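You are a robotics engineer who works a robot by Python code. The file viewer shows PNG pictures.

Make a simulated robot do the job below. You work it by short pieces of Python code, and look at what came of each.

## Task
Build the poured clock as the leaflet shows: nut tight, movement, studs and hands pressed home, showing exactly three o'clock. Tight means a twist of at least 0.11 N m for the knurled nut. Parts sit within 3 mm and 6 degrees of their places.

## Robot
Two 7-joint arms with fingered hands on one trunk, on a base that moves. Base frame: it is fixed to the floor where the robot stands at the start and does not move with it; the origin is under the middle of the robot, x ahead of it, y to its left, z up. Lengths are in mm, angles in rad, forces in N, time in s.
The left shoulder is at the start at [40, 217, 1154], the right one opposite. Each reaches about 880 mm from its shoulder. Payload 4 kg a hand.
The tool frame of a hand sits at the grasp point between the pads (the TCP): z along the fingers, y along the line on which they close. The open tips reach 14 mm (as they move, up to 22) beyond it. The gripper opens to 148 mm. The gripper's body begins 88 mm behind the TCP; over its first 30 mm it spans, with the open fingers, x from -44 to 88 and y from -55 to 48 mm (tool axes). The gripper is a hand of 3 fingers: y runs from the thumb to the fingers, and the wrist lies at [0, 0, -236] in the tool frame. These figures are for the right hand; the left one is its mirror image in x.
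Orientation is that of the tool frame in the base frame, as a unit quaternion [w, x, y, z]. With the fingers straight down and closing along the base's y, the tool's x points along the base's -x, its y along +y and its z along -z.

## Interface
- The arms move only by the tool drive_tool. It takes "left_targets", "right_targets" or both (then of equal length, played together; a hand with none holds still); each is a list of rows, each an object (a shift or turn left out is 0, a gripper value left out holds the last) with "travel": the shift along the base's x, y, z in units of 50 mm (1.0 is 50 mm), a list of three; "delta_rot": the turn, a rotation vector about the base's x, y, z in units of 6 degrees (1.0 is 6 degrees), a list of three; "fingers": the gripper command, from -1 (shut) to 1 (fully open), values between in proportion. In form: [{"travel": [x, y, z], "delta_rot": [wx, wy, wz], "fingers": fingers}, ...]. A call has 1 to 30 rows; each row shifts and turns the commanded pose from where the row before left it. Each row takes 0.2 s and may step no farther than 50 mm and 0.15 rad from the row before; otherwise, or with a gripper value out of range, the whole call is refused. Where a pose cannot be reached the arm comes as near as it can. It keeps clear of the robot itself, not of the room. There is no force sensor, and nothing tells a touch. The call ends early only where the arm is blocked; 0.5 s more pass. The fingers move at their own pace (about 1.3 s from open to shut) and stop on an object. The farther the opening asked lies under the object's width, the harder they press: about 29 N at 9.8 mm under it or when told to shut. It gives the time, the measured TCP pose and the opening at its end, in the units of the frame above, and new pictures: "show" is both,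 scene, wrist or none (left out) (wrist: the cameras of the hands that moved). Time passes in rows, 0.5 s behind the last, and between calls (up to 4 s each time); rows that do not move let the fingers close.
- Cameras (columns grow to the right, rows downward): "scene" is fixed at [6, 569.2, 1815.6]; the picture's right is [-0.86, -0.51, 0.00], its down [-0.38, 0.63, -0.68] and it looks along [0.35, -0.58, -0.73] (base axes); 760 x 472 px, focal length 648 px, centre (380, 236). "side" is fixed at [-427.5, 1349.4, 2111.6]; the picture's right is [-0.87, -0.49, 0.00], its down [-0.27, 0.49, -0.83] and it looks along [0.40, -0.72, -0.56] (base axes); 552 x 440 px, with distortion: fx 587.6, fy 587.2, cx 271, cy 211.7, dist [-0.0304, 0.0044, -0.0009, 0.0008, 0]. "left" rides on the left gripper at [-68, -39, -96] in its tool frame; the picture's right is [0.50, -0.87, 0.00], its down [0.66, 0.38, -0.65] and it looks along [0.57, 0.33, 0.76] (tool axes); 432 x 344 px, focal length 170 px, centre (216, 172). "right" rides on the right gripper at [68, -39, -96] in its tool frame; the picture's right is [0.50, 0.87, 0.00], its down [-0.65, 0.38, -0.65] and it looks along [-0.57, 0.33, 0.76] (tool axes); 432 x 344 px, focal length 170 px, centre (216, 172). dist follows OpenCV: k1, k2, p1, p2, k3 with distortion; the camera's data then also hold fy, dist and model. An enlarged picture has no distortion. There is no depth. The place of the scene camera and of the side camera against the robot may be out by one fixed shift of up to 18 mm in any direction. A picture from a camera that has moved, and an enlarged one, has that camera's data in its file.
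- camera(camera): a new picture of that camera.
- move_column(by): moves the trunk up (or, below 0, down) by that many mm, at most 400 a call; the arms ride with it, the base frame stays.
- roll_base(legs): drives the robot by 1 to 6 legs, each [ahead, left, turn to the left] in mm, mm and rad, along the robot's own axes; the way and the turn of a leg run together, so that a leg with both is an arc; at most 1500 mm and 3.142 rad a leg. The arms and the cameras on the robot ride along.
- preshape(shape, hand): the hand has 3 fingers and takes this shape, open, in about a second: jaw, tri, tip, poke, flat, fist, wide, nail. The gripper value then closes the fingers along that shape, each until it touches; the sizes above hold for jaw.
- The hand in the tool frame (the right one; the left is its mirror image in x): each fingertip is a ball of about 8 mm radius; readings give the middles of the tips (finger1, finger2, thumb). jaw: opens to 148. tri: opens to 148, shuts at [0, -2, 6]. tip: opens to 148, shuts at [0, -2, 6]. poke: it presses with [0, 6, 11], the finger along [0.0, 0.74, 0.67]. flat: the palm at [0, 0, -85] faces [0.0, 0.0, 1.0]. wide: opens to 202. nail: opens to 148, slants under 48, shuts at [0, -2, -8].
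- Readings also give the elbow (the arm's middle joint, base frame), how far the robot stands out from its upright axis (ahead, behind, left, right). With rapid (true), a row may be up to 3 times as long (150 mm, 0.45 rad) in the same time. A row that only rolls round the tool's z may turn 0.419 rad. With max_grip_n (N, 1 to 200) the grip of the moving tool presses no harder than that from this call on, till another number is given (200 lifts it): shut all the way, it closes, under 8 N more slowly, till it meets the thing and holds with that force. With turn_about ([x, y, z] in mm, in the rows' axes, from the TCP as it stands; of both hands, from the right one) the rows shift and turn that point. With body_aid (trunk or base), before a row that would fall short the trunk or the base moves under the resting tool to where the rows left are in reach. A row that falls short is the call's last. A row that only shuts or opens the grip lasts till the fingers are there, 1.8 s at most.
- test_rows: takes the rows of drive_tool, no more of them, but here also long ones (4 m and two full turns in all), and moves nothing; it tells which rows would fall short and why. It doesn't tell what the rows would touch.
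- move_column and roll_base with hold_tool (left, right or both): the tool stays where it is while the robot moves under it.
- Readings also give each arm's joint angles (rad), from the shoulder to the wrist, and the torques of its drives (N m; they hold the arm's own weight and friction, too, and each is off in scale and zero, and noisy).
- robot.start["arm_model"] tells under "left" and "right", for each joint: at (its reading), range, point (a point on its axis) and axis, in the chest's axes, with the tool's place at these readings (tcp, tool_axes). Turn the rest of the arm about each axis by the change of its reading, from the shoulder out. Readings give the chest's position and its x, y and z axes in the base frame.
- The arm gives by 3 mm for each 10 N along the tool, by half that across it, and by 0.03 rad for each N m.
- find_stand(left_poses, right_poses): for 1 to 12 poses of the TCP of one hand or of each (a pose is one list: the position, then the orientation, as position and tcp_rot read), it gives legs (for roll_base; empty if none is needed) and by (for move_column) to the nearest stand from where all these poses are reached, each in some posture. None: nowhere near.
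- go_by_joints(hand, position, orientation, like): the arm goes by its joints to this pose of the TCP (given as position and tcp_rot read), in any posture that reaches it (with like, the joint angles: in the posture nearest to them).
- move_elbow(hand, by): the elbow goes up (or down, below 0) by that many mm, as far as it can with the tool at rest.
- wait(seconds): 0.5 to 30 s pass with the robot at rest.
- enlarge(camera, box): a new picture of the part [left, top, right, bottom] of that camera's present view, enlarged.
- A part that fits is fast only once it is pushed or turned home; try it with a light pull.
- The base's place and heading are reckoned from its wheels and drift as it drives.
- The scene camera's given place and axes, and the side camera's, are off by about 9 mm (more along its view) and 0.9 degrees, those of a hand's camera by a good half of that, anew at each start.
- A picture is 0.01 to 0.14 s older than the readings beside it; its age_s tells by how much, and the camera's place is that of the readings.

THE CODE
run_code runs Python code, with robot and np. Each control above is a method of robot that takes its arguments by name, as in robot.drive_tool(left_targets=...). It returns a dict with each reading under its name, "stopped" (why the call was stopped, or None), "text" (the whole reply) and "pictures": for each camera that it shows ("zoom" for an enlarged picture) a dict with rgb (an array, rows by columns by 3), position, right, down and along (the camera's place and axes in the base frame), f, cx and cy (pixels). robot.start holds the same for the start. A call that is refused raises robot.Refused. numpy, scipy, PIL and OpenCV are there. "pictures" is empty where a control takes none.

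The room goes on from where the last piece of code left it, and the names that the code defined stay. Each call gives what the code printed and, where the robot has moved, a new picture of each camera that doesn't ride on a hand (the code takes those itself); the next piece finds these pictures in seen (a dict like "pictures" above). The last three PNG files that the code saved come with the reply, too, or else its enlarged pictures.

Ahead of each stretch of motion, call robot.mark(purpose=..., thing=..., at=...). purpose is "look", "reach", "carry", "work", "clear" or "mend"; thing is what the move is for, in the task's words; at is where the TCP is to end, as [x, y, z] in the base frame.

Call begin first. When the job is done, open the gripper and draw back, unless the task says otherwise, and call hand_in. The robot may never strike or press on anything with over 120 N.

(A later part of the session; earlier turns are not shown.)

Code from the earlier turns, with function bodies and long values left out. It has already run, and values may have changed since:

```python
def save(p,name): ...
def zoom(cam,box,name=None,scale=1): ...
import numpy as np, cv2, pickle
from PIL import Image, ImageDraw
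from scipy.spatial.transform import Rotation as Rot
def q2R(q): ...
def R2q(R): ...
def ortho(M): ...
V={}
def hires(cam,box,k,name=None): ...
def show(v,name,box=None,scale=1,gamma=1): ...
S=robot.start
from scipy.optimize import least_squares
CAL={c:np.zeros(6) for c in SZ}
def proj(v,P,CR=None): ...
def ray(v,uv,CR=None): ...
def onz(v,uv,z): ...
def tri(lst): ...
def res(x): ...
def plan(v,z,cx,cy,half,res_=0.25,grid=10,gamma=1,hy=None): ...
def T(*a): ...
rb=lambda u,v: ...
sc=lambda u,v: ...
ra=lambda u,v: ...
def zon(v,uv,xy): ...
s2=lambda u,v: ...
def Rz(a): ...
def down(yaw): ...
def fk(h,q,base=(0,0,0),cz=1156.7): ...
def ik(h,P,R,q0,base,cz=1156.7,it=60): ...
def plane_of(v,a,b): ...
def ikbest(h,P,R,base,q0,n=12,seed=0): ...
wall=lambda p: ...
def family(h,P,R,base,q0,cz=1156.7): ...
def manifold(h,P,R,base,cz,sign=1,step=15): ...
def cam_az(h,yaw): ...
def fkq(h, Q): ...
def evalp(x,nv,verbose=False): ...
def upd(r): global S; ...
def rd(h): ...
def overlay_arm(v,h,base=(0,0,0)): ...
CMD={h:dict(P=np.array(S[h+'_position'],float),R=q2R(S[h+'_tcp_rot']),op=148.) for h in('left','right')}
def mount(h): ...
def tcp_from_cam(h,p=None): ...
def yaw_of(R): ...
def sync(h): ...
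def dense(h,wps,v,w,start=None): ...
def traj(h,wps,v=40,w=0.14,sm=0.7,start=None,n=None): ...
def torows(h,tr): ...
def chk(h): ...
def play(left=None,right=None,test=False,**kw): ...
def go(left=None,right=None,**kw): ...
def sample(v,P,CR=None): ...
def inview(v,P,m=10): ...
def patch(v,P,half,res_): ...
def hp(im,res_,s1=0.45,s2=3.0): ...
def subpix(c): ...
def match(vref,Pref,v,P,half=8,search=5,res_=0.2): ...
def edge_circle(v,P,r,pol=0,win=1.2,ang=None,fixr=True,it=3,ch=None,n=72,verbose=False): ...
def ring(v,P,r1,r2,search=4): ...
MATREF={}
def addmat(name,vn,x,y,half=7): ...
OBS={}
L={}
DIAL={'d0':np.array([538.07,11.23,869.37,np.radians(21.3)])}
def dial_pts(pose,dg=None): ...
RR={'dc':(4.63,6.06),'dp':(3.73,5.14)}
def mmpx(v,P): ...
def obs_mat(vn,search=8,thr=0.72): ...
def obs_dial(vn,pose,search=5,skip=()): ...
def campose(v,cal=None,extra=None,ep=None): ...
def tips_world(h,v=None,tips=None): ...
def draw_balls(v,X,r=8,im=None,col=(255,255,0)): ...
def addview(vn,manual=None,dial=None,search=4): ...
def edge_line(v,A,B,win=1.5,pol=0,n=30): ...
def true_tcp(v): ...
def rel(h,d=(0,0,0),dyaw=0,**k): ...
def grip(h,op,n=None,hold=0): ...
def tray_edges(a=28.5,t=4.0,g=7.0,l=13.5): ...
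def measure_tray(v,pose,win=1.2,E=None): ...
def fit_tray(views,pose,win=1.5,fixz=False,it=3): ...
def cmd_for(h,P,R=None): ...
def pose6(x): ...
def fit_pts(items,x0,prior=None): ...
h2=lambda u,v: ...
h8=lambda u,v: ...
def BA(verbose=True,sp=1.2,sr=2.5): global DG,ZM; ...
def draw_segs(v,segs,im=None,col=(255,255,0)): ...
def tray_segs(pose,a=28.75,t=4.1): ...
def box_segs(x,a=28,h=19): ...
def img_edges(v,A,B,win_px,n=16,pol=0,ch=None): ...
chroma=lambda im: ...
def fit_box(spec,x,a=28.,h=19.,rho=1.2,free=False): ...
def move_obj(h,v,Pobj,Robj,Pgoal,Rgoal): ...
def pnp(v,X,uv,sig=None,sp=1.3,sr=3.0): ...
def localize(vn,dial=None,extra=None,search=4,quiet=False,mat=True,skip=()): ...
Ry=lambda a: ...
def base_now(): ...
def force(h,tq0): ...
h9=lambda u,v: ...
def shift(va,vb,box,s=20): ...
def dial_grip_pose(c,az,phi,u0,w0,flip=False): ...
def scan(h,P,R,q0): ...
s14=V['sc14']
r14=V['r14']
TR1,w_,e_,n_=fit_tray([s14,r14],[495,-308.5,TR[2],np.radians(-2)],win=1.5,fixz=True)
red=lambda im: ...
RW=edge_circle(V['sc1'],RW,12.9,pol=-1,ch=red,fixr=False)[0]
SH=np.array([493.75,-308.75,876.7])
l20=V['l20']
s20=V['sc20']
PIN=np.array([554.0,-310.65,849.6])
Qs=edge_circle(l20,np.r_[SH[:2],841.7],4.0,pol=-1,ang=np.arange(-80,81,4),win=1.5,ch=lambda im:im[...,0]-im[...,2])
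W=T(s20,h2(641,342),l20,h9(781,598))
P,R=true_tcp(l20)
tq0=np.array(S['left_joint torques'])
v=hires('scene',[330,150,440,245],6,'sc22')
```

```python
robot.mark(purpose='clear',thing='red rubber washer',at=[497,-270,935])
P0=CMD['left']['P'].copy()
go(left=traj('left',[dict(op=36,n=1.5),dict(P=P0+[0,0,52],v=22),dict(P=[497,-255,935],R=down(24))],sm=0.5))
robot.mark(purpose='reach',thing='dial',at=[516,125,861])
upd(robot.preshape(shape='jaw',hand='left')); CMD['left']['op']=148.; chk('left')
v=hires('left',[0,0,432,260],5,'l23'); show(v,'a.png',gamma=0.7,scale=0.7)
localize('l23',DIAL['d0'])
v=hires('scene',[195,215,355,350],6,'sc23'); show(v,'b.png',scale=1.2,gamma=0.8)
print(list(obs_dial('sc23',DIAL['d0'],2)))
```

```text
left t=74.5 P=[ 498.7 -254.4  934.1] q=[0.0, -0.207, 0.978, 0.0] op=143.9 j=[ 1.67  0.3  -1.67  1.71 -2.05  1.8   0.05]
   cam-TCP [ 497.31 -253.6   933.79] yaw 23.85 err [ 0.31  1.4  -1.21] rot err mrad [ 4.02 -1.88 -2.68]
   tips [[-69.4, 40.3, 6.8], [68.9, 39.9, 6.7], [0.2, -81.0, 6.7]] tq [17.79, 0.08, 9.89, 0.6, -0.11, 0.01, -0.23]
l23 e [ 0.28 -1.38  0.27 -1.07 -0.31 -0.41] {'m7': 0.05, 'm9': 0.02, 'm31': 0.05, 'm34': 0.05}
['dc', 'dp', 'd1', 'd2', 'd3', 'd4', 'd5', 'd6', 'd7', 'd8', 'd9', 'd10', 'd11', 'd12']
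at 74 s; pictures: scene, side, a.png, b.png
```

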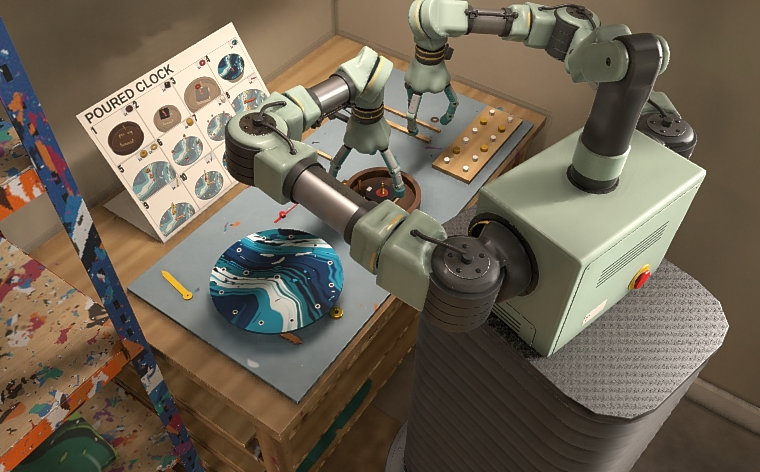

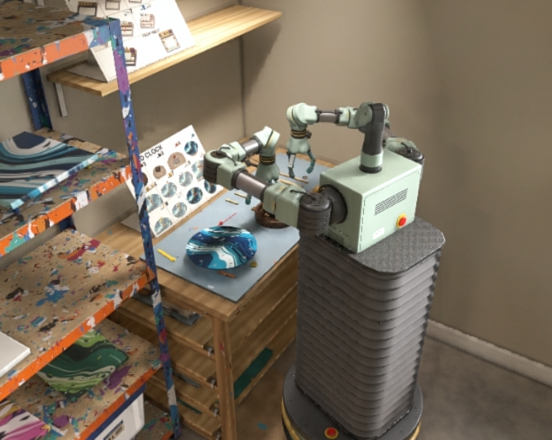

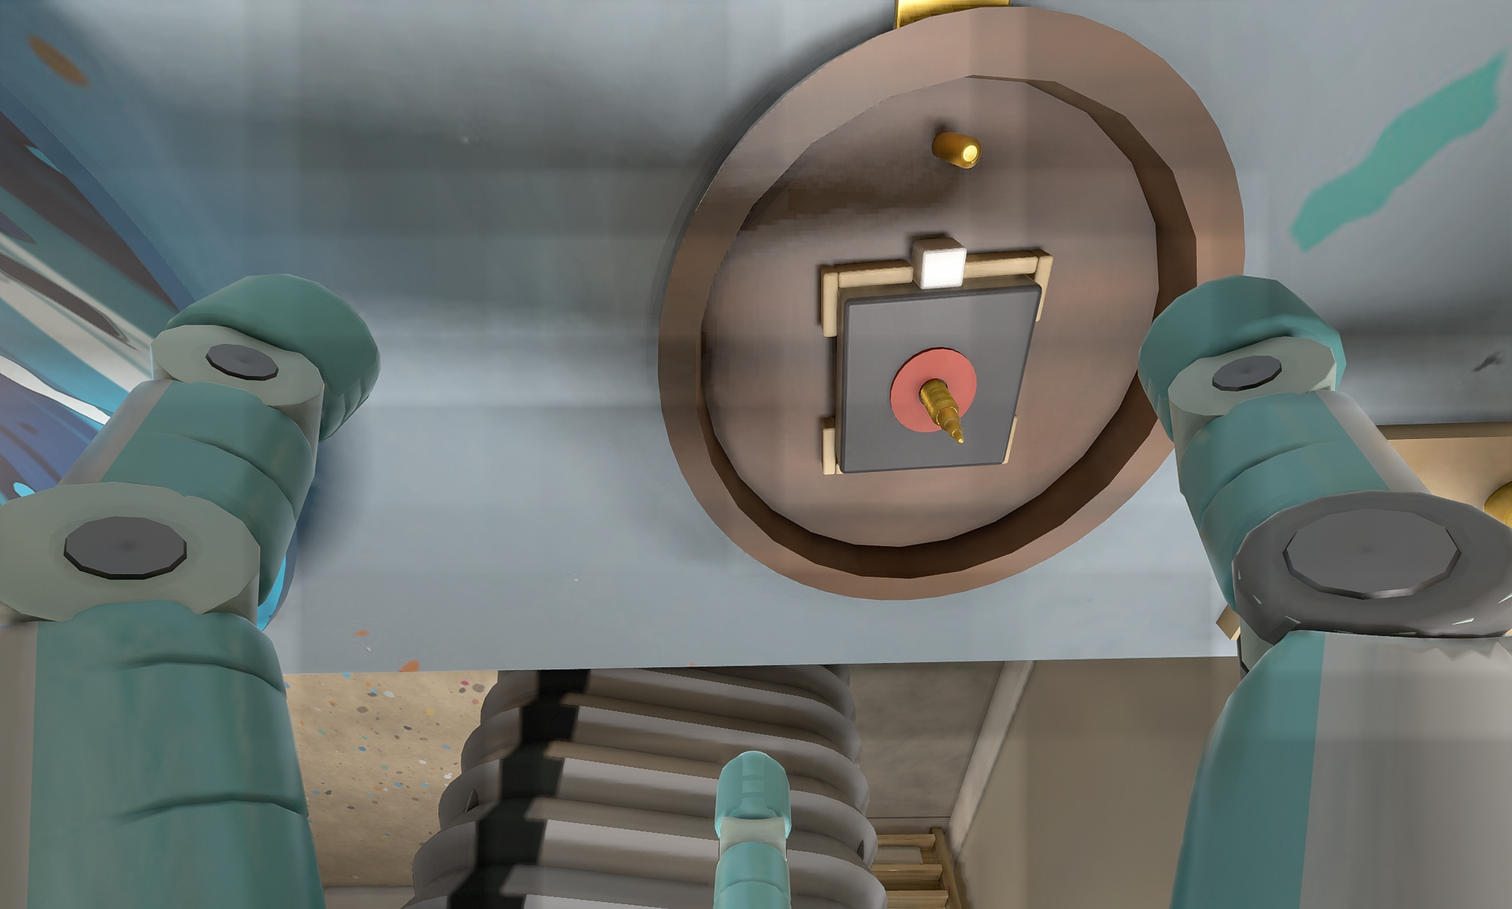

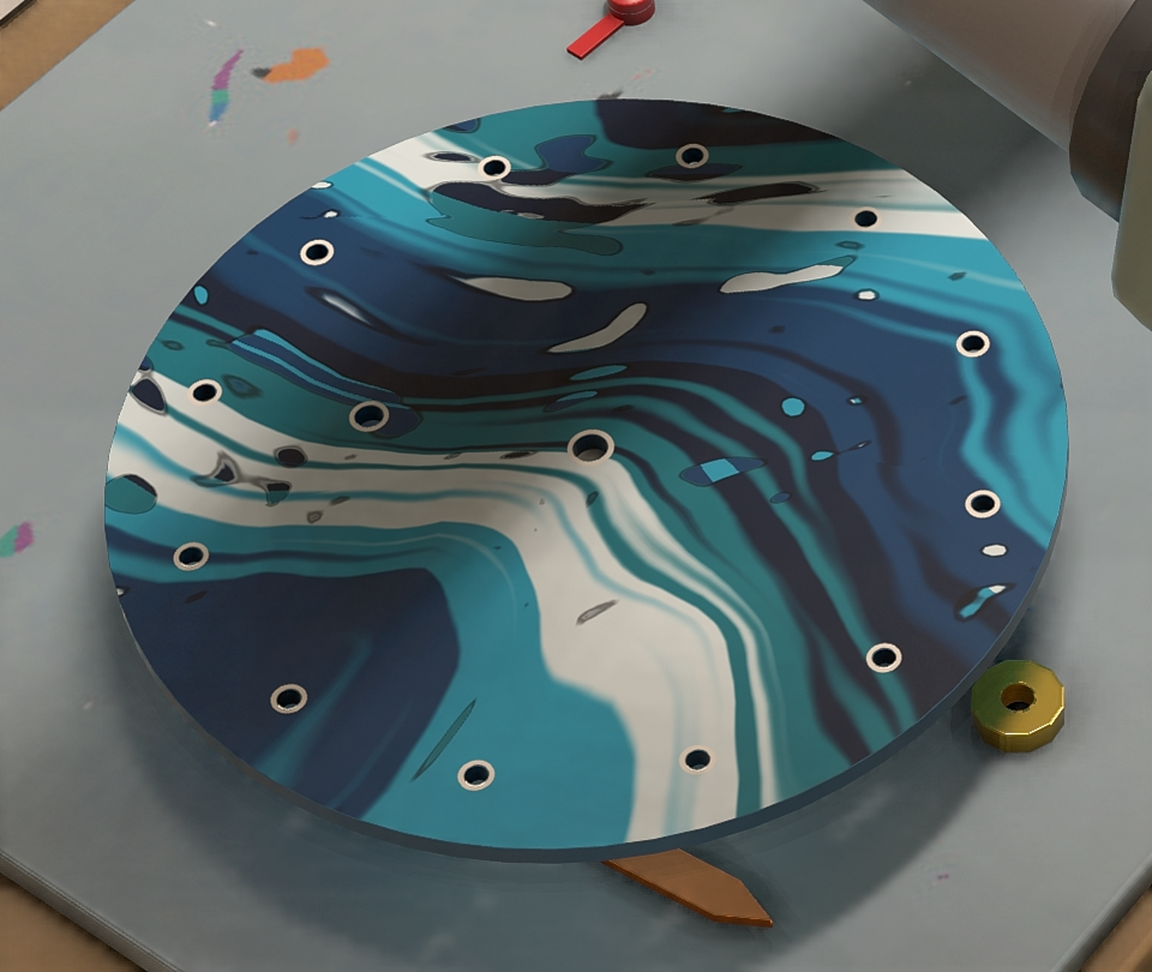

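```python
for n in('m9','m22','m13'):   # spots close to the moved tray
    pass
OBS['sc23']={**obs_mat('sc23',2),**obs_dial('sc23',DIAL['d0'],2)}; V['sc23']['dial']='d0'
for vn in('r14','l23','l15','l17','l16'):
    OBS[vn]=obs_mat(vn,2,0.7); V[vn]['ep']=1
OBS['sc0b']['m51']=np.array(MATREF['m51'][1])
OBS['sc1']['rw']=proj(V['sc1'],RW)
for vn in('l15','l16','l17'):
    Q=edge_circle(V[vn],RW,13,pol=-1,ch=red,fixr=False,win=1.5,ang=np.arange(190,380,3),it=4); OBS[vn]['rw']=proj(V[vn],Q[0])
L['rw']=RW.copy()
h7=lambda u,v:(u/.7,v/.7)
OBS['sc14']={**obs_mat('sc14',2),'pin1':np.array(h2(351,363)),'tip1':np.array(h2(631,379))}; OBS['l23'].update(pin1=np.array(h7(970,152)),tip1=np.array(h7(961,440.5))); OBS['r14']['pin1']=np.array((526.5/.6,589/.6))
L['pin1']=PIN.copy();L['tip1']=SH.copy()
BA()
l23=V['l23']
TR1,w_,e_,n_=fit_tray([s14,r14,l23],TR1,win=1.0); print(TR1[:3],np.degrees(TR1[3]),w_,e_,n_,L['pin1'],L['tip1'])
D=DIAL['d0']; s23=V['sc23']
print('dial radius',edge_circle(s23,D[:3],125,fixr=False,ang=np.arange(-120,20,2),win=1.5))
for th in(5,6,7): print(th,edge_circle(s23,D[:3]-[0,0,th],125,fixr=False,ang=np.arange(80,200,2),win=0.8,it=1))
Image.fromarray(plan(s23,D[2]-6,470,100,40,0.1)).save('a.png')
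Image.fromarray(plan(V['r14'],D[2],450,-100,100,0.25)).save('b.png')
```

```text
scene [  5.23   4.98 -19.38  -9.21  14.89 -10.23]
side [  1.16   1.01 -17.82   2.43  -6.88   2.98]
left [ 0.06  1.75  6.95  1.89  3.66 -8.36]
right [-2.76 -0.14 -0.47  3.45 -0.7   7.85]
ep {0: array([-1.64, -2.94, -5.34])} zm 813.9764074666947 dg [104.99  60.01] {'d0': (array([535.27,  12.45, 865.27]), array([21.24]))}
sc0a 29 med 0.15  {'A4': 0.9, 'A5': 0.7}
sc0b 14 med 0.06  {}
sc1 21 med 0.04  {}
sc2 19 med 0.04  {}
sd0 34 med 0.17  {'A2': 0.8, 'A4': 0.7, 'A5': 0.8, 'shaft': 0.8, 'bw': 0.9}
l0 12 med 0.05 [ 1.11  1.74 -0.53  1.1   0.19  0.83] {}
l1 22 med 0.04 [-0.01 -0.54  0.04  0.79 -0.56 -0.92] {}
l2 22 med 0.04 [-1.21  0.52  0.65  0.72 -0.14 -0.15] {}
r0 39 med 0.14 [-0.48 -0.66  0.46 -0.54 -0.14  0.62] {'m11': 0.9, 'm36': 0.8, 'A0': 1.1, 'A1': 1.1, 'A3': 0.8, 'B0': 1.0, 'B1': 0.8, 'B3': 0.8}
r1 25 med 0.03 [-0.41  0.02  0.12 -0.76  1.34 -0.14] {}
r2 20 med 0.03 [ 0.12  0.51  1.12 -0.5  -0.75 -0.95] {}
r3 8 med 0.08 [ 0.59 -1.2   0.1   1.06  0.91  0.92] {}
r5f 7 med 0.05 [-1.14  0.63 -1.12 -1.61  0.85 -1.36] {}
sc23 18 med 0.05  {}
r14 19 med 0.03 [-0.34 -0.8  -0.74  1.08 -0.16  0.32] {}
l23 6 med 0.05 [ 0.02 -0.42  0.44 -0.7  -0.58 -0.36] {}
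l15 3 med 0.03 [ 0.68  0.26 -0.29 -0.41  0.57  1.07] {}
l17 5 med 0.01 [ 0.94 -0.25  0.52 -0.55 -0.59  0.45] {}
l16 5 med 0.02 [ 0.16  0.36 -1.15  0.25 -0.85 -0.23] {}
sc14 6 med 0.03  {}
[ 493.34 -308.67  831.7 ] -1.6109465134259149 [ 0.34 -0.38] 0.09286644347414552 [8, 14, 20] [ 553.54 -310.46  849.95] [ 493.42 -308.8   877.06]
dial radius (array([535.2 ,  12.6 , 865.27]), np.float64(125.02965669865809), 0.06687280715465177, np.float64(0.8857142857142857))
5 (array([534.52,  13.34, 860.27]), np.float64(124.8316203445735), 0.048731245451319224, np.float64(0.2))
6 (array([535.08,  12.72, 859.27]), np.float64(124.98852029841059), 0.07591537850831481, np.float64(0.8333333333333334))
7 (array([535.76,  11.98, 858.27]), np.float64(125.2614772761095), 0.07169215340888184, np.float64(0.8333333333333334))
at 74 s; pictures: a.png, b.png
```

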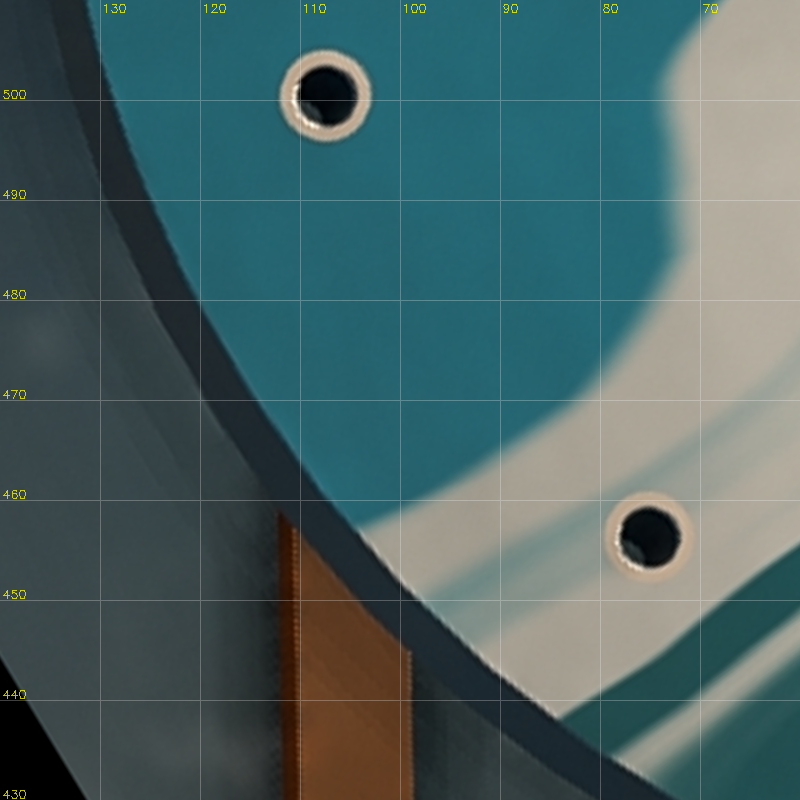

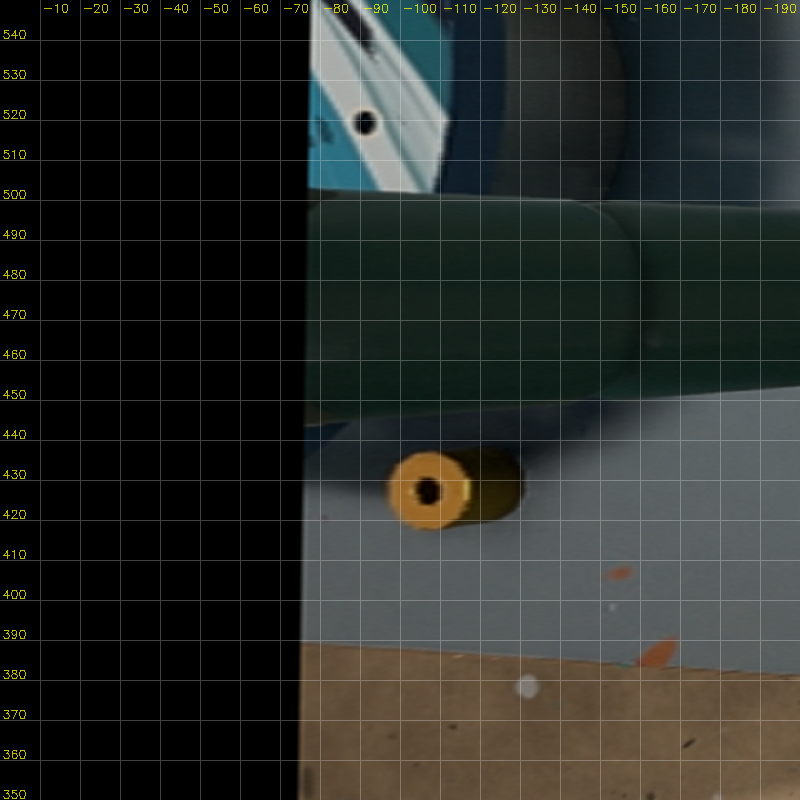

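```python
SH=L['tip1'].copy(); PIN=L['pin1'].copy()
# texture features of the dial, in its own frame
D0=DIAL['d0'].copy(); res_=0.25
tex=patch(s23,D0[:3],125,res_); g=cv2.GaussianBlur(np.log(tex+12),(0,0),2)
mine=sum(cv2.cornerMinEigenVal(np.ascontiguousarray(g[...,c]),41,3) for c in range(3))
gg=(np.arange(tex.shape[0])-500)*res_; XX,YY=np.meshgrid(gg,gg,indexing='ij'); ok=np.hypot(XX,YY)<116
for n,P in dial_pts(D0).items(): ok&=np.hypot(XX-(P[0]-D0[0]),YY-(P[1]-D0[1]))>(20 if n=='dc' else 11)
DF={}; m_=mine*ok
for i in range(45):
    a,b=np.unravel_index(m_.argmax(),m_.shape)
    DF['t%d'%i]=Rz(-D0[3])@np.array([XX[a,b],YY[a,b],0]); m_[np.hypot(XX-XX[a,b],YY-YY[a,b])<13]=0
im=tex.clip(0,255).astype(np.uint8).copy()
for n,p in DF.items():
    q=Rz(D0[3])@p; cv2.circle(im,(int(500+q[1]/res_),int(500+q[0]/res_)),24,(255,0,0),1)
Image.fromarray(im[::-1,::-1]).save('a.png')
AZ=100; PH=42
GL=dial_grip_pose(D0[:3],AZ,PH,11,-3.9); GR=dial_grip_pose(D0[:3],AZ-180,PH,19.5,4.5,True)
offL=true_tcp(l23)[0]-CMD['left']['P']; offR=true_tcp(r14)[0]-CMD['right']['P']; print(offL,offR)
preL=GL[0]-GL[1][:,2]*25-offL; preR=GR[0]-GR[1][:,2]*25-offR
def slerpR(A,B,t): return Rot.from_rotvec(Rot.from_matrix(B@A.T).as_rotvec()*t).as_matrix()@A
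RL=CMD['left']['R'];RRt=CMD['right']['R']
trL=traj('left',[dict(P=[505,20,945],R=slerpR(RL,GL[1],0.6),op=80),dict(P=preL-GL[1][:,2]*35+[0,0,15],R=GL[1],op=70),dict(P=preL,v=20)])
trR=traj('right',[dict(P=[515,-300,952],R=slerpR(RRt,GR[1],0.55),v=25),dict(P=preR-GR[1][:,2]*40+[0,0,10],R=GR[1],op=68,v=25),dict(P=preR,v=20)])
print(len(trL),len(trR),play(trL,trR,test=True))
for h,G in(('left',GL),('right',GR)): print(scan(h,G[0],G[1],S[h+'_joint angles']))
```

```text
[ 0.39  0.94 -0.82] [-0.93  0.29  1.48]
15 18 True
(np.float64(0.5196886414434179), array([ 0.81,  1.68, -1.3 ,  1.99, -1.13,  0.74, -1.4 ]), array([ 283.6 ,  419.5 , 1166.19]))
(np.float64(0.3499700816130887), array([ 1.37, -0.05, -1.6 ,  1.02,  2.47, -1.32, -0.85]), array([ 356.32, -408.71, 1082.46]))
at 74 s; pictures: scene, side, a.png
```

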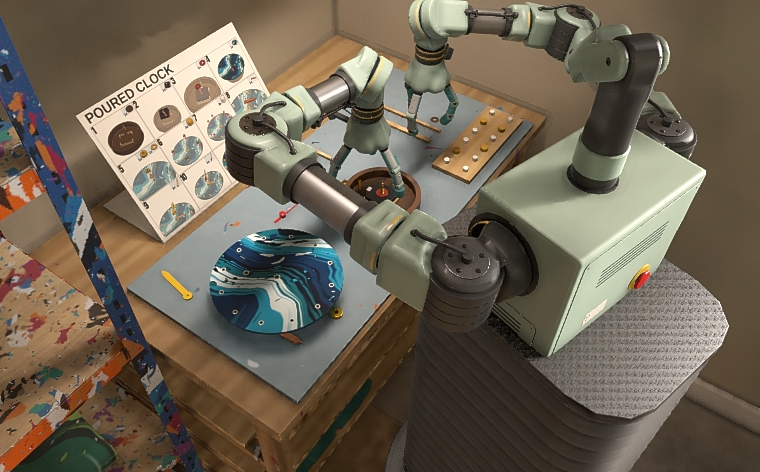

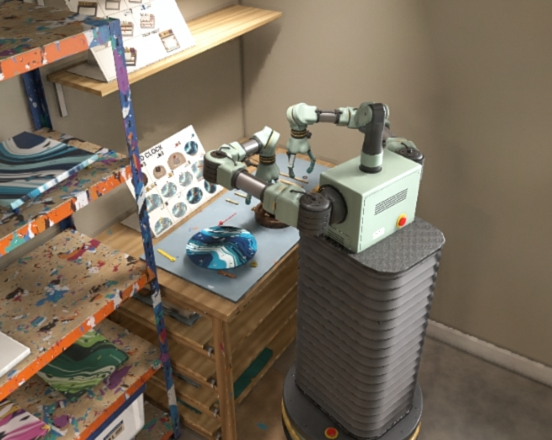

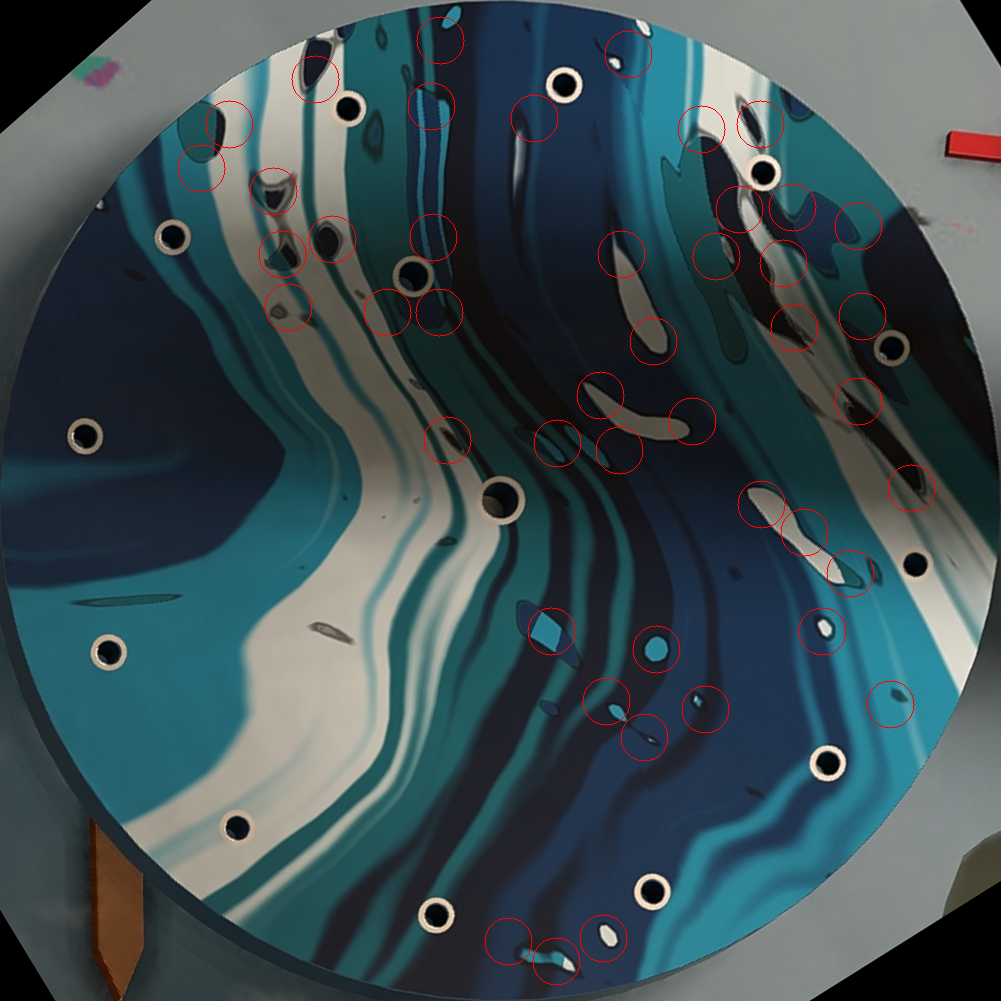

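```python
def finger_pts(p,shape='jaw'):
    r=p['op']/2+8; out=[]
    for az in(30,150,270):
        e=np.array([np.cos(np.radians(az)),np.sin(np.radians(az)),0]); z=np.array([0,0,1.])
        if shape=='jaw':
            k=np.clip((82-r)/62,0,1); ch=[(r,6),(r+16*k,-17+6*k),(r*0.55+36*k+24*(1-k),-48+10*k),(37,-88)]
        else: ch=[(r,-8),(r+21,-19),(r+36,-47),(37,-88)]
        for (a,b),(c,d) in zip(ch[:-1],ch[1:]):
            for t in(0,.33,.66): out.append(e*(a+(c-a)*t)+z*(b+(d-b)*t))
    return p['P']+np.array(out)@p['R'].T
def dist_cyl(X,c,r,z0,z1):
    a=np.hypot(X[:,0]-c[0],X[:,1]-c[1])-r; b=np.maximum(z0-X[:,2],X[:,2]-z1)
    return np.where((a<0)&(b<0),np.maximum(a,b),np.hypot(a.clip(0),b.clip(0))).min()
for nm,tr in(('L',trL),('R',trR)):
    print(nm,[int(min(dist_cyl(finger_pts(p),D0,125,859,865.3),dist_cyl(finger_pts(p),SH,4,820,877),dist_cyl(finger_pts(p),SH,85,814,850))-9) for p in tr])
print([int(np.linalg.norm(a['P']-b['P'])) for a,b in zip(trL,trR)])
go(trL,trR); chk('left');chk('right'); print(S['left_elbow'],S['right_elbow'])
v=hires('left',[0,0,432,344],4,'l24'); show(v,'a.png',gamma=0.7,scale=0.7); localize('l24',D0)
v=hires('right',[0,0,432,344],4,'r24'); show(v,'b.png',gamma=0.7,scale=0.7); localize('r24',D0)
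```

```text
L [54, 61, 52, 51, 51, 52, 52, 51, 46, 39, 35, 36, 25, 15, 12]
R [87, 87, 81, 72, 69, 73, 64, 56, 55, 57, 52, 50, 56, 63, 44, 28, 19, 16]
[210, 222, 236, 251, 266, 281, 296, 312, 327, 343, 356, 351, 327, 300, 279]
left t=79.3 P=[512.2 142.  881.6] q=[0.031, -0.084, 0.93, -0.355] op=70.0 j=[ 1.37  1.73 -1.74  2.01 -1.23  0.89 -1.38]
   cam-TCP [509.47 141.95 882.48] yaw 10.19 err [-2.71  1.7   1.71] rot err mrad [2.56 1.8  2.77]
   tips [[-37.2, 21.5, 5.9], [36.7, 20.1, 6.5], [-0.1, -43.4, 6.1]] tq [3.54, 2.14, 9.24, 0.93, 0.4, -0.16, -0.25]
right t=79.3 P=[ 556.7 -108.9  888.6] q=[-0.031, -0.079, 0.93, 0.359] op=69.2 j=[ 1.33 -0.01 -1.43  1.07  2.37 -1.46 -0.73]
   cam-TCP [ 557.42 -107.39  887.39] yaw 9.61 err [-0.    0.82  0.52] rot err mrad [ 1.3   5.37 -4.94]
   tips [[35.3, 20.6, 5.7], [-36.5, 20.2, 6.2], [-0.2, -42.0, 5.6]] tq [18.53, -0.65, 6.22, 2.22, 0.5, 0.41, 0.24]
[252.7, 438.0, 1155.5] [346.8, -413.4, 1070.2]
l24 e [-0.59 -0.48 -0.86  1.54 -2.06  0.45] {'m33': 0.64, 'dc': 0.07, 'd4': 0.01, 'd5': 0.0, 'd8': 0.08, 'd9': 0.06, 'd10': 0.02}
r24 e [-1.2   1.11  0.95  0.55  0.14  1.74] {'m7': 0.23, 'm40': 0.02, 'm41': 0.15, 'm42': 0.01, 'd3': 0.01, 'd4': 0.06, 'd5': 0.04}
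at 79 s; pictures: scene, side, a.png, b.png
```

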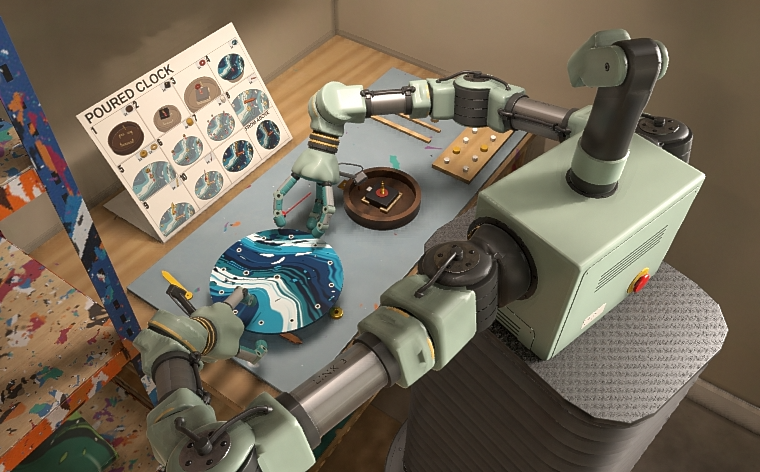

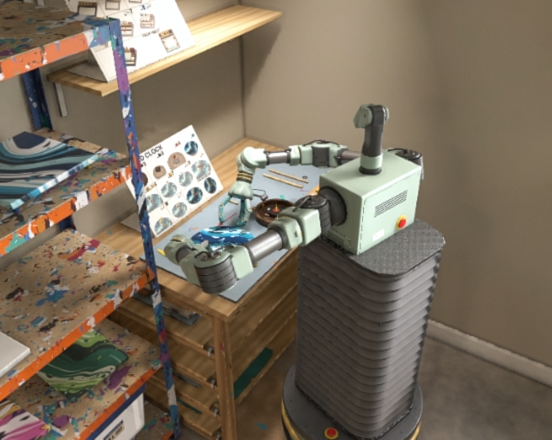

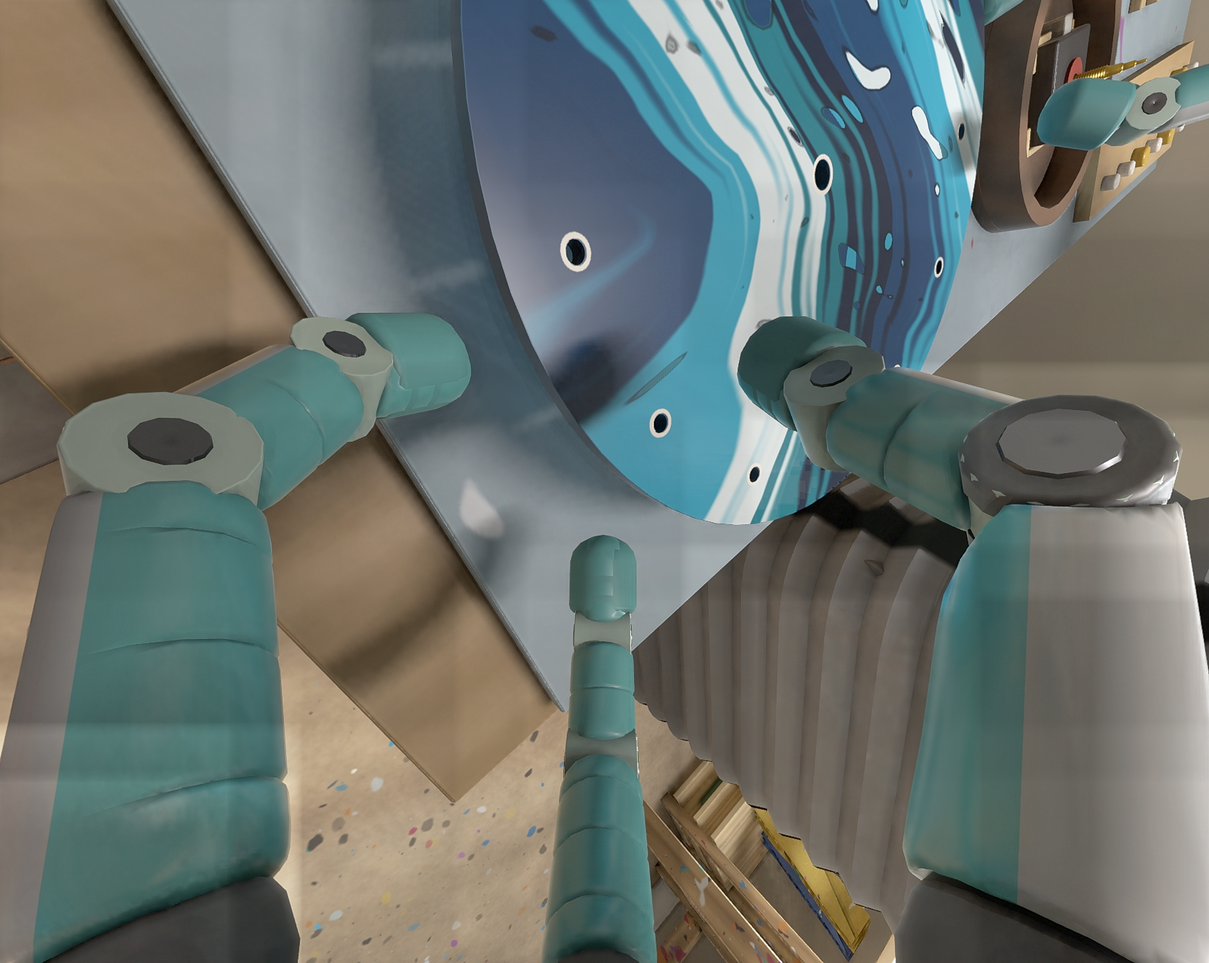

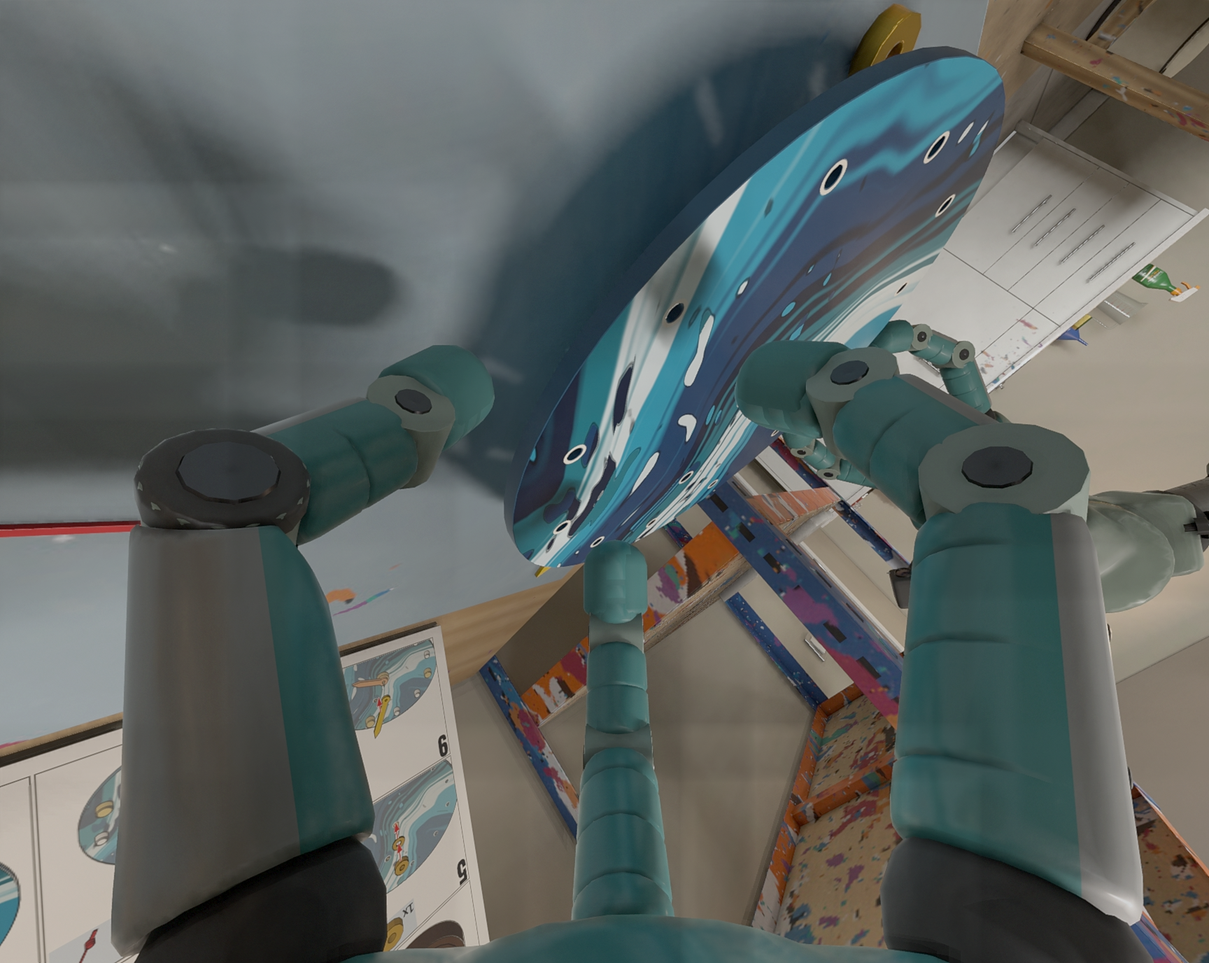

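```python
def to_true(h,v,P,R=None,**k):
    Pt,Rt=true_tcp(v); return dict(P=CMD[h]['P']+(np.array(P)-Pt),R=CMD[h]['R'] if R is None else R@Rt.T@CMD[h]['R'],**k)
wl=to_true('left',V['l24'],GL[0],GL[1],op=56,v=9); wr=to_true('right',V['r24'],GR[0]+[0,0,1],GR[1],op=56,v=9)
trL=traj('left',[wl,dict(op=44,n=1)],sm=0.4); trR=traj('right',[wr,dict(op=42,n=1,P=wr['P']-[0,0,1])],sm=0.4)
go(trL,trR); chk('left');chk('right')
v=hires('left',[60,0,400,260],5,'l25'); show(v,'a.png',gamma=0.7,scale=0.8); localize('l25',D0)
v=hires('right',[60,0,400,260],5,'r25'); show(v,'b.png',gamma=0.7,scale=0.8); localize('r25',D0)
def rim_uw(X,D):
    X=np.atleast_2d(X); return np.c_[125-np.hypot(X[:,0]-D[0],X[:,1]-D[1]),X[:,2]-D[2]]
for h,vn in(('left','l25'),('right','r25')):
    P,R=true_tcp(V[vn]); print(h,rim_uw(P,D0),rim_uw(P+np.array(S[h+'_fingertips'])@R.T,D0))
```

```text
Traceback (most recent call last):
  File "code71", line 4, in <module>
    wl=to_true('left',V['l24'],GL[0],GL[1],op=56,v=9); wr=to_true('right',V['r24'],GR[0]+[0,0,1],GR[1],op=56,v=9)
TypeError: to_true() got multiple values for argument 'v'
at 79 s; pictures: none, as the robot has not moved
```

```python
def to_true(h,view,P,R=None,**k):
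    Pt,Rt=true_tcp(view); return dict(P=CMD[h]['P']+(np.array(P)-Pt),R=CMD[h]['R'] if R is None else R@Rt.T@CMD[h]['R'],**k)
wl=to_true('left',V['l24'],GL[0],GL[1],op=56,v=9); wr=to_true('right',V['r24'],GR[0]+[0,0,1],GR[1],op=56,v=9)
trL=traj('left',[wl,dict(op=44,n=1)],sm=0.4); trR=traj('right',[wr,dict(op=42,n=1,P=wr['P']-[0,0,1])],sm=0.4)
go(trL,trR); chk('left');chk('right')
v=hires('left',[60,0,400,260],5,'l25'); show(v,'a.png',gamma=0.7,scale=0.8); localize('l25',D0)
v=hires('right',[60,0,400,260],5,'r25'); show(v,'b.png',gamma=0.7,scale=0.8); localize('r25',D0)
def rim_uw(X,D):
    X=np.atleast_2d(X); return np.c_[125-np.hypot(X[:,0]-D[0],X[:,1]-D[1]),X[:,2]-D[2]]
for h,vn in(('left','l25'),('right','r25')):
    P,R=true_tcp(V[vn]); print(h,rim_uw(P,D0),rim_uw(P+np.array(S[h+'_fingertips'])@R.T,D0))
```

```text
left t=81.3 P=[519.  124.6 860.2] q=[0.032, -0.082, 0.929, -0.358] op=43.1 j=[ 1.34  1.67 -1.78  2.   -1.21  0.79 -1.36]
   cam-TCP [517.9  124.73 859.72] yaw 10.17 err [-0.66  1.36 -0.98] rot err mrad [ 1.7  -1.57  6.46]
   tips [[-24.2, 13.8, 5.1], [24.3, 14.1, 4.7], [-0.1, -30.3, 6.1]] tq [4.69, 2.89, 8.8, 1.46, 0.36, -0.09, -0.23]
right t=81.3 P=[553.3 -94.4 870.2] q=[-0.027, -0.081, 0.93, 0.357] op=42.0 j=[ 1.29 -0.03 -1.44  1.07  2.31 -1.42 -0.74]
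   cam-TCP [555.61 -94.53 869.36] yaw 10.03 err [ 0.62 -1.04  1.11] rot err mrad [ 1.38 -1.9  -5.44]
   tips [[24.4, 13.8, 5.8], [-23.7, 14.1, 6.9], [0.3, -29.1, 6.7]] tq [18.81, -1.2, 6.45, 1.99, 0.58, 0.34, 0.2]
l25 e [-1.77  0.    0.43  0.43 -2.68 -0.69] {'m32': 0.04, 'm33': 0.2, 'dc': 0.04, 'd5': 0.01, 'd8': 0.1, 'd9': 0.03, 'd10': 0.03}
r25 e [-2.33  2.92  0.13  0.27  2.16  0.71] {'d3': 0.02, 'd4': 0.04, 'd5': 0.05, 'd6': 0.01}
left [[11.05 -5.29]] [[  1.6  -18.25]
 [  1.58 -18.33]
 [ 37.6   10.52]]
right [[19.47  4.14]] [[ 30.32   8.92]
 [ 31.61   8.55]
 [  2.3  -20.29]]
at 81 s; pictures: scene, side, a.png, b.png
```

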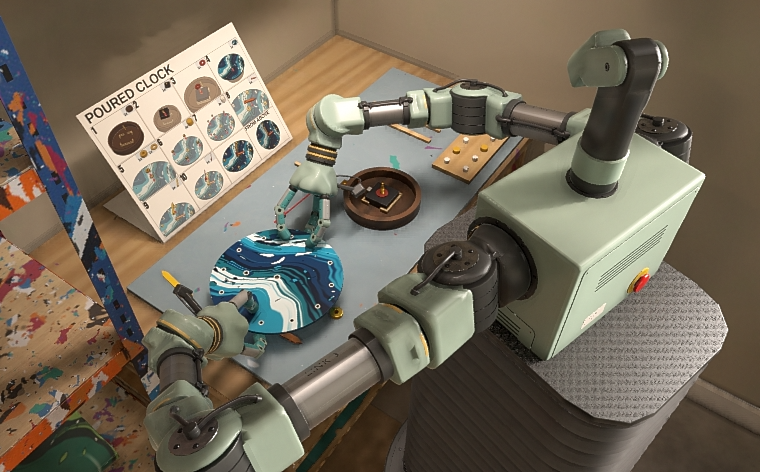

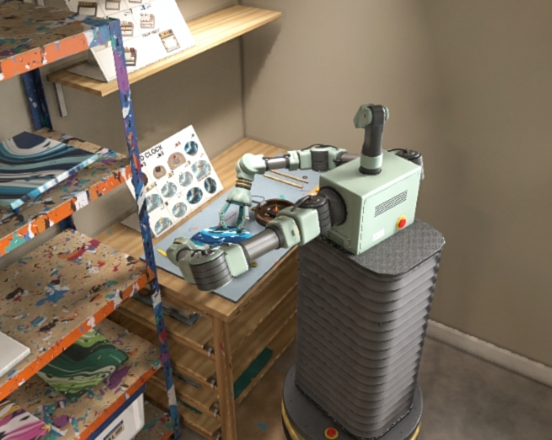

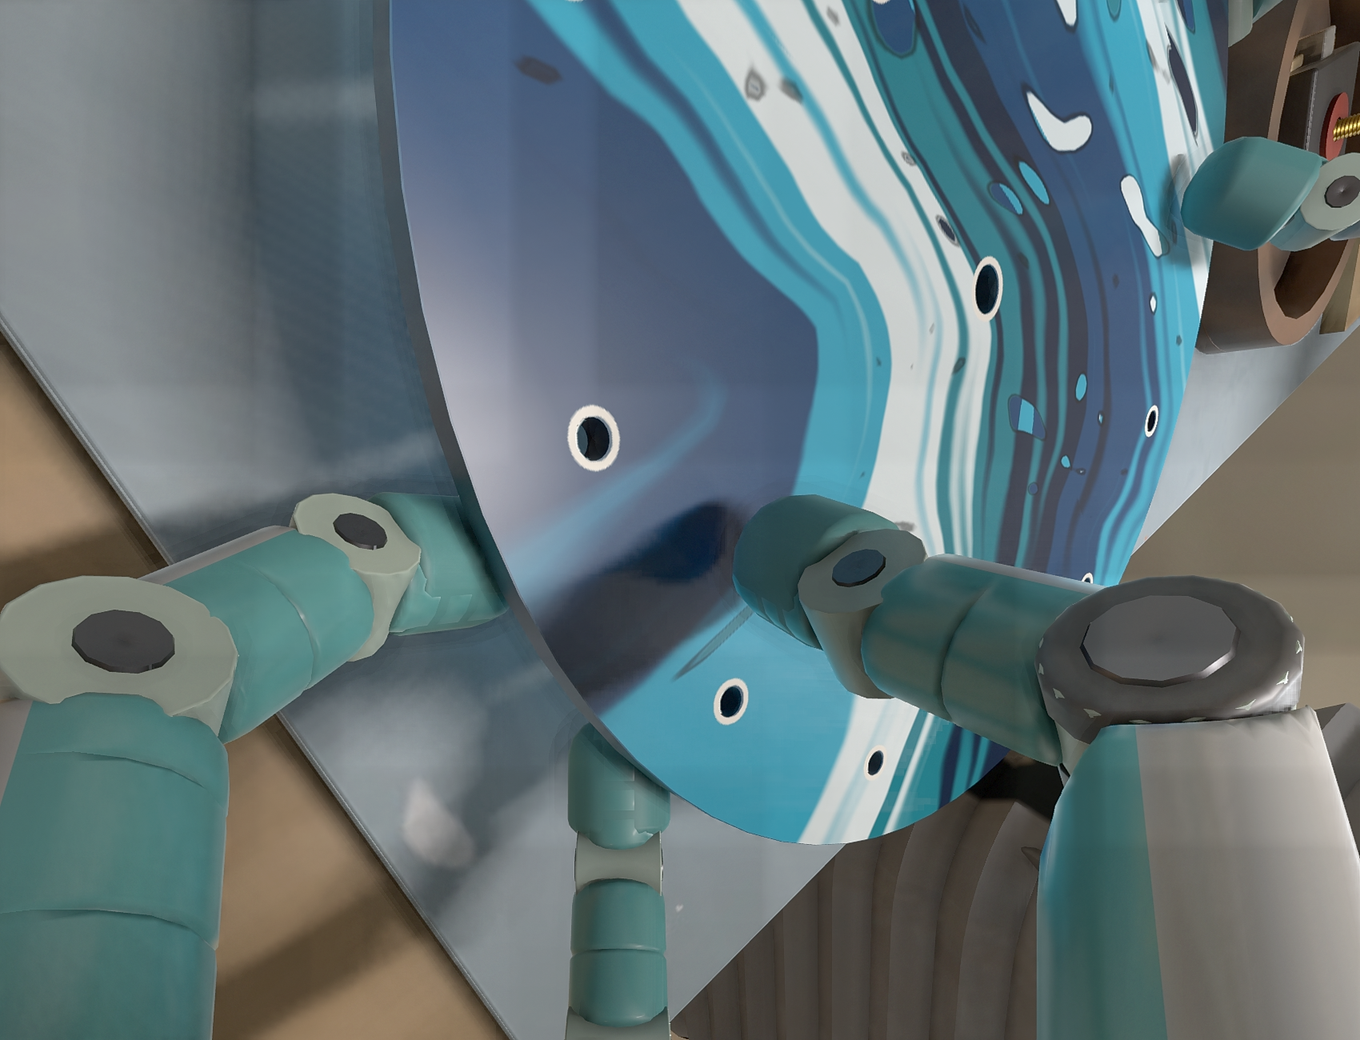

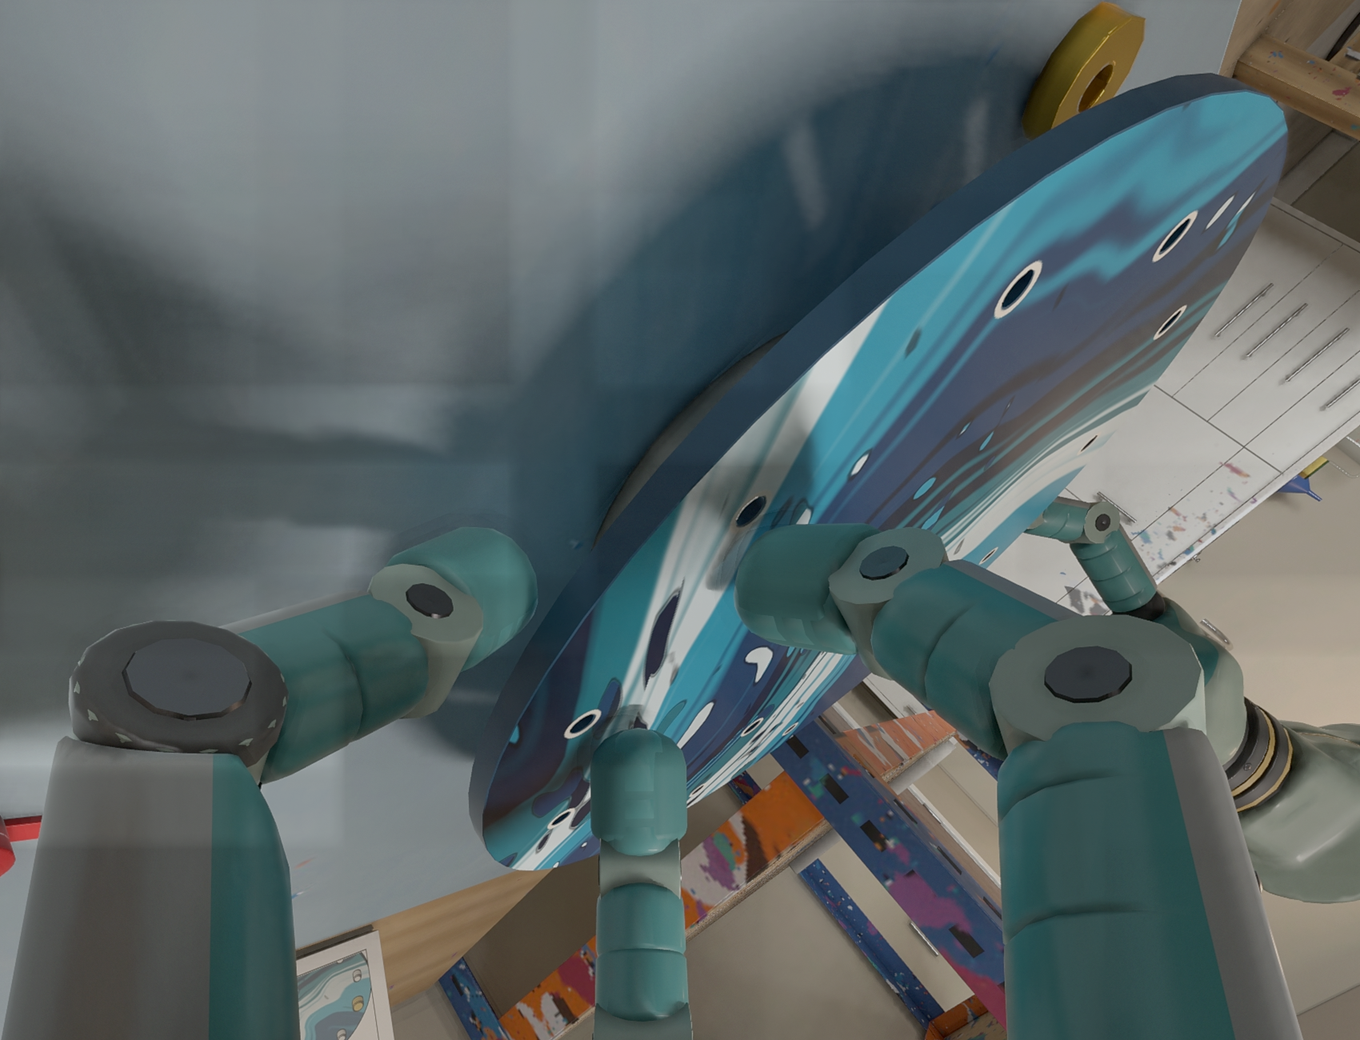

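```python
o=np.array([np.cos(np.radians(AZ)),np.sin(np.radians(AZ)),0])
go(left=traj('left',[rel('left',-o*2.5+[0,0,1],op=40,n=1)],sm=0.2),right=traj('right',[rel('right',o*1.0,op=38,n=1)],sm=0.2))
r=upd(robot.drive_tool(left_targets=[{'fingers':-1},{}],right_targets=[{'fingers':-1},{}],max_grip_n=10)); CMD['left']['op']=0;CMD['right']['op']=0
chk('left');chk('right')
def dial_obs(v,pose,search=3,tex_=True,skip=(),thr=0.8):
    """pixels of holes and paint features for a dial near pose (6 numbers); returns local points and pixels"""
    pose=np.r_[pose,np.zeros(6-len(pose))]; R=pose6(pose)
    C,Rc=campose(v); w=dict(v); w['cam']='fix'; w['C']=R.T@(C-pose[:3]); w['R']=R.T@Rc; w.pop('e',None)
    C0,R0=campose(s23); ref=dict(s23); ref['cam']='fix'; ref['C']=Rz(-D0[3])@(C0-D0[:3]); ref['R']=Rz(-D0[3])@R0
    out={}
    for n,P in dial_pts(np.zeros(4)).items():
        if n in skip or not inview(w,P,15): continue
        Q,r_=ring(w,P,*RR.get(n,(3.02,4.47)),search=search)
        if Q is not None: out[n]=(P,proj(w,Q))
    if tex_:
        for n,P in DF.items():
            if not inview(w,P,30) or abs(ray(w,proj(w,P))[1][2])<0.3: continue
            Q,s_=match(ref,P,w,P,6,search)
            if Q is not None and s_>thr: out[n]=(P,proj(w,Q))
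    return out
CAL['fix']=np.zeros(6)
def fit_dial(views,pose,search=4,flat=False,it=2,**k):
    pose=np.r_[pose,np.zeros(6-len(pose))]
    for i in range(it):
        O=[(v,dial_obs(v,pose,search if i==0 else 1.5,**k)) for v in views]
        items=[(v,P,uv) for v,o in O for n,(P,uv) in o.items()]
        def res(x):
            R=pose6(x); o=np.concatenate([(proj(v,R@P+x[:3])-uv)*mmpx(v,R@P+x[:3]) for v,P,uv in items])
            return np.r_[o,(x-pose)*([0.001,0.001,30,0.01,3000,3000] if flat else [0.001,0.001,0.002,0.01,0.3,0.3])]
        s=least_squares(res,pose,loss='soft_l1',f_scale=0.1); pose=s.x
    return pose,float(np.median(np.abs(s.fun[:-6]))),[len(o) for v,o in O]
v=hires('scene',[195,200,355,350],6,'sc26'); p,e_,n_=fit_dial([v],D0); print(p[:3],np.degrees(p[3:]),e_,n_)
```

```text
left t=83.7 P=[519.7 122.  861.7] q=[0.033, -0.082, 0.929, -0.36] op=15.0 j=[ 1.34  1.67 -1.78  2.   -1.21  0.78 -1.35]
   cam-TCP [517.7  123.81 860.25] yaw 10.19 err [-1.29  2.9  -1.45] rot err mrad [-3.31 -3.24  7.13]
   tips [[-11.1, 8.6, 8.2], [12.1, 8.2, 6.8], [0.2, -22.5, 6.7]] tq [5.4, 2.38, 8.67, 1.78, 0.55, -0.16, -0.36]
right t=83.7 P=[556.2 -93.2 871.6] q=[-0.027, -0.081, 0.929, 0.36] op=20.2 j=[ 1.3  -0.03 -1.43  1.06  2.32 -1.42 -0.75]
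   cam-TCP [554.49 -92.51 870.89] yaw 10.04 err [-0.33  0.    2.64] rot err mrad [ 7.52 -3.82 -6.31]
   tips [[11.3, 9.8, 6.3], [-10.4, 8.4, 7.6], [-0.4, -27.4, 7.1]] tq [17.3, -1.0, 4.65, 1.7, -0.02, -0.2, 0.16]
[535.26  12.16 866.35] [21.37  1.21  0.19] 0.01334475436032976 [54]
at 84 s; pictures: scene, side, 867_zoom.png, 868_zoom.png, 869_zoom.png
```

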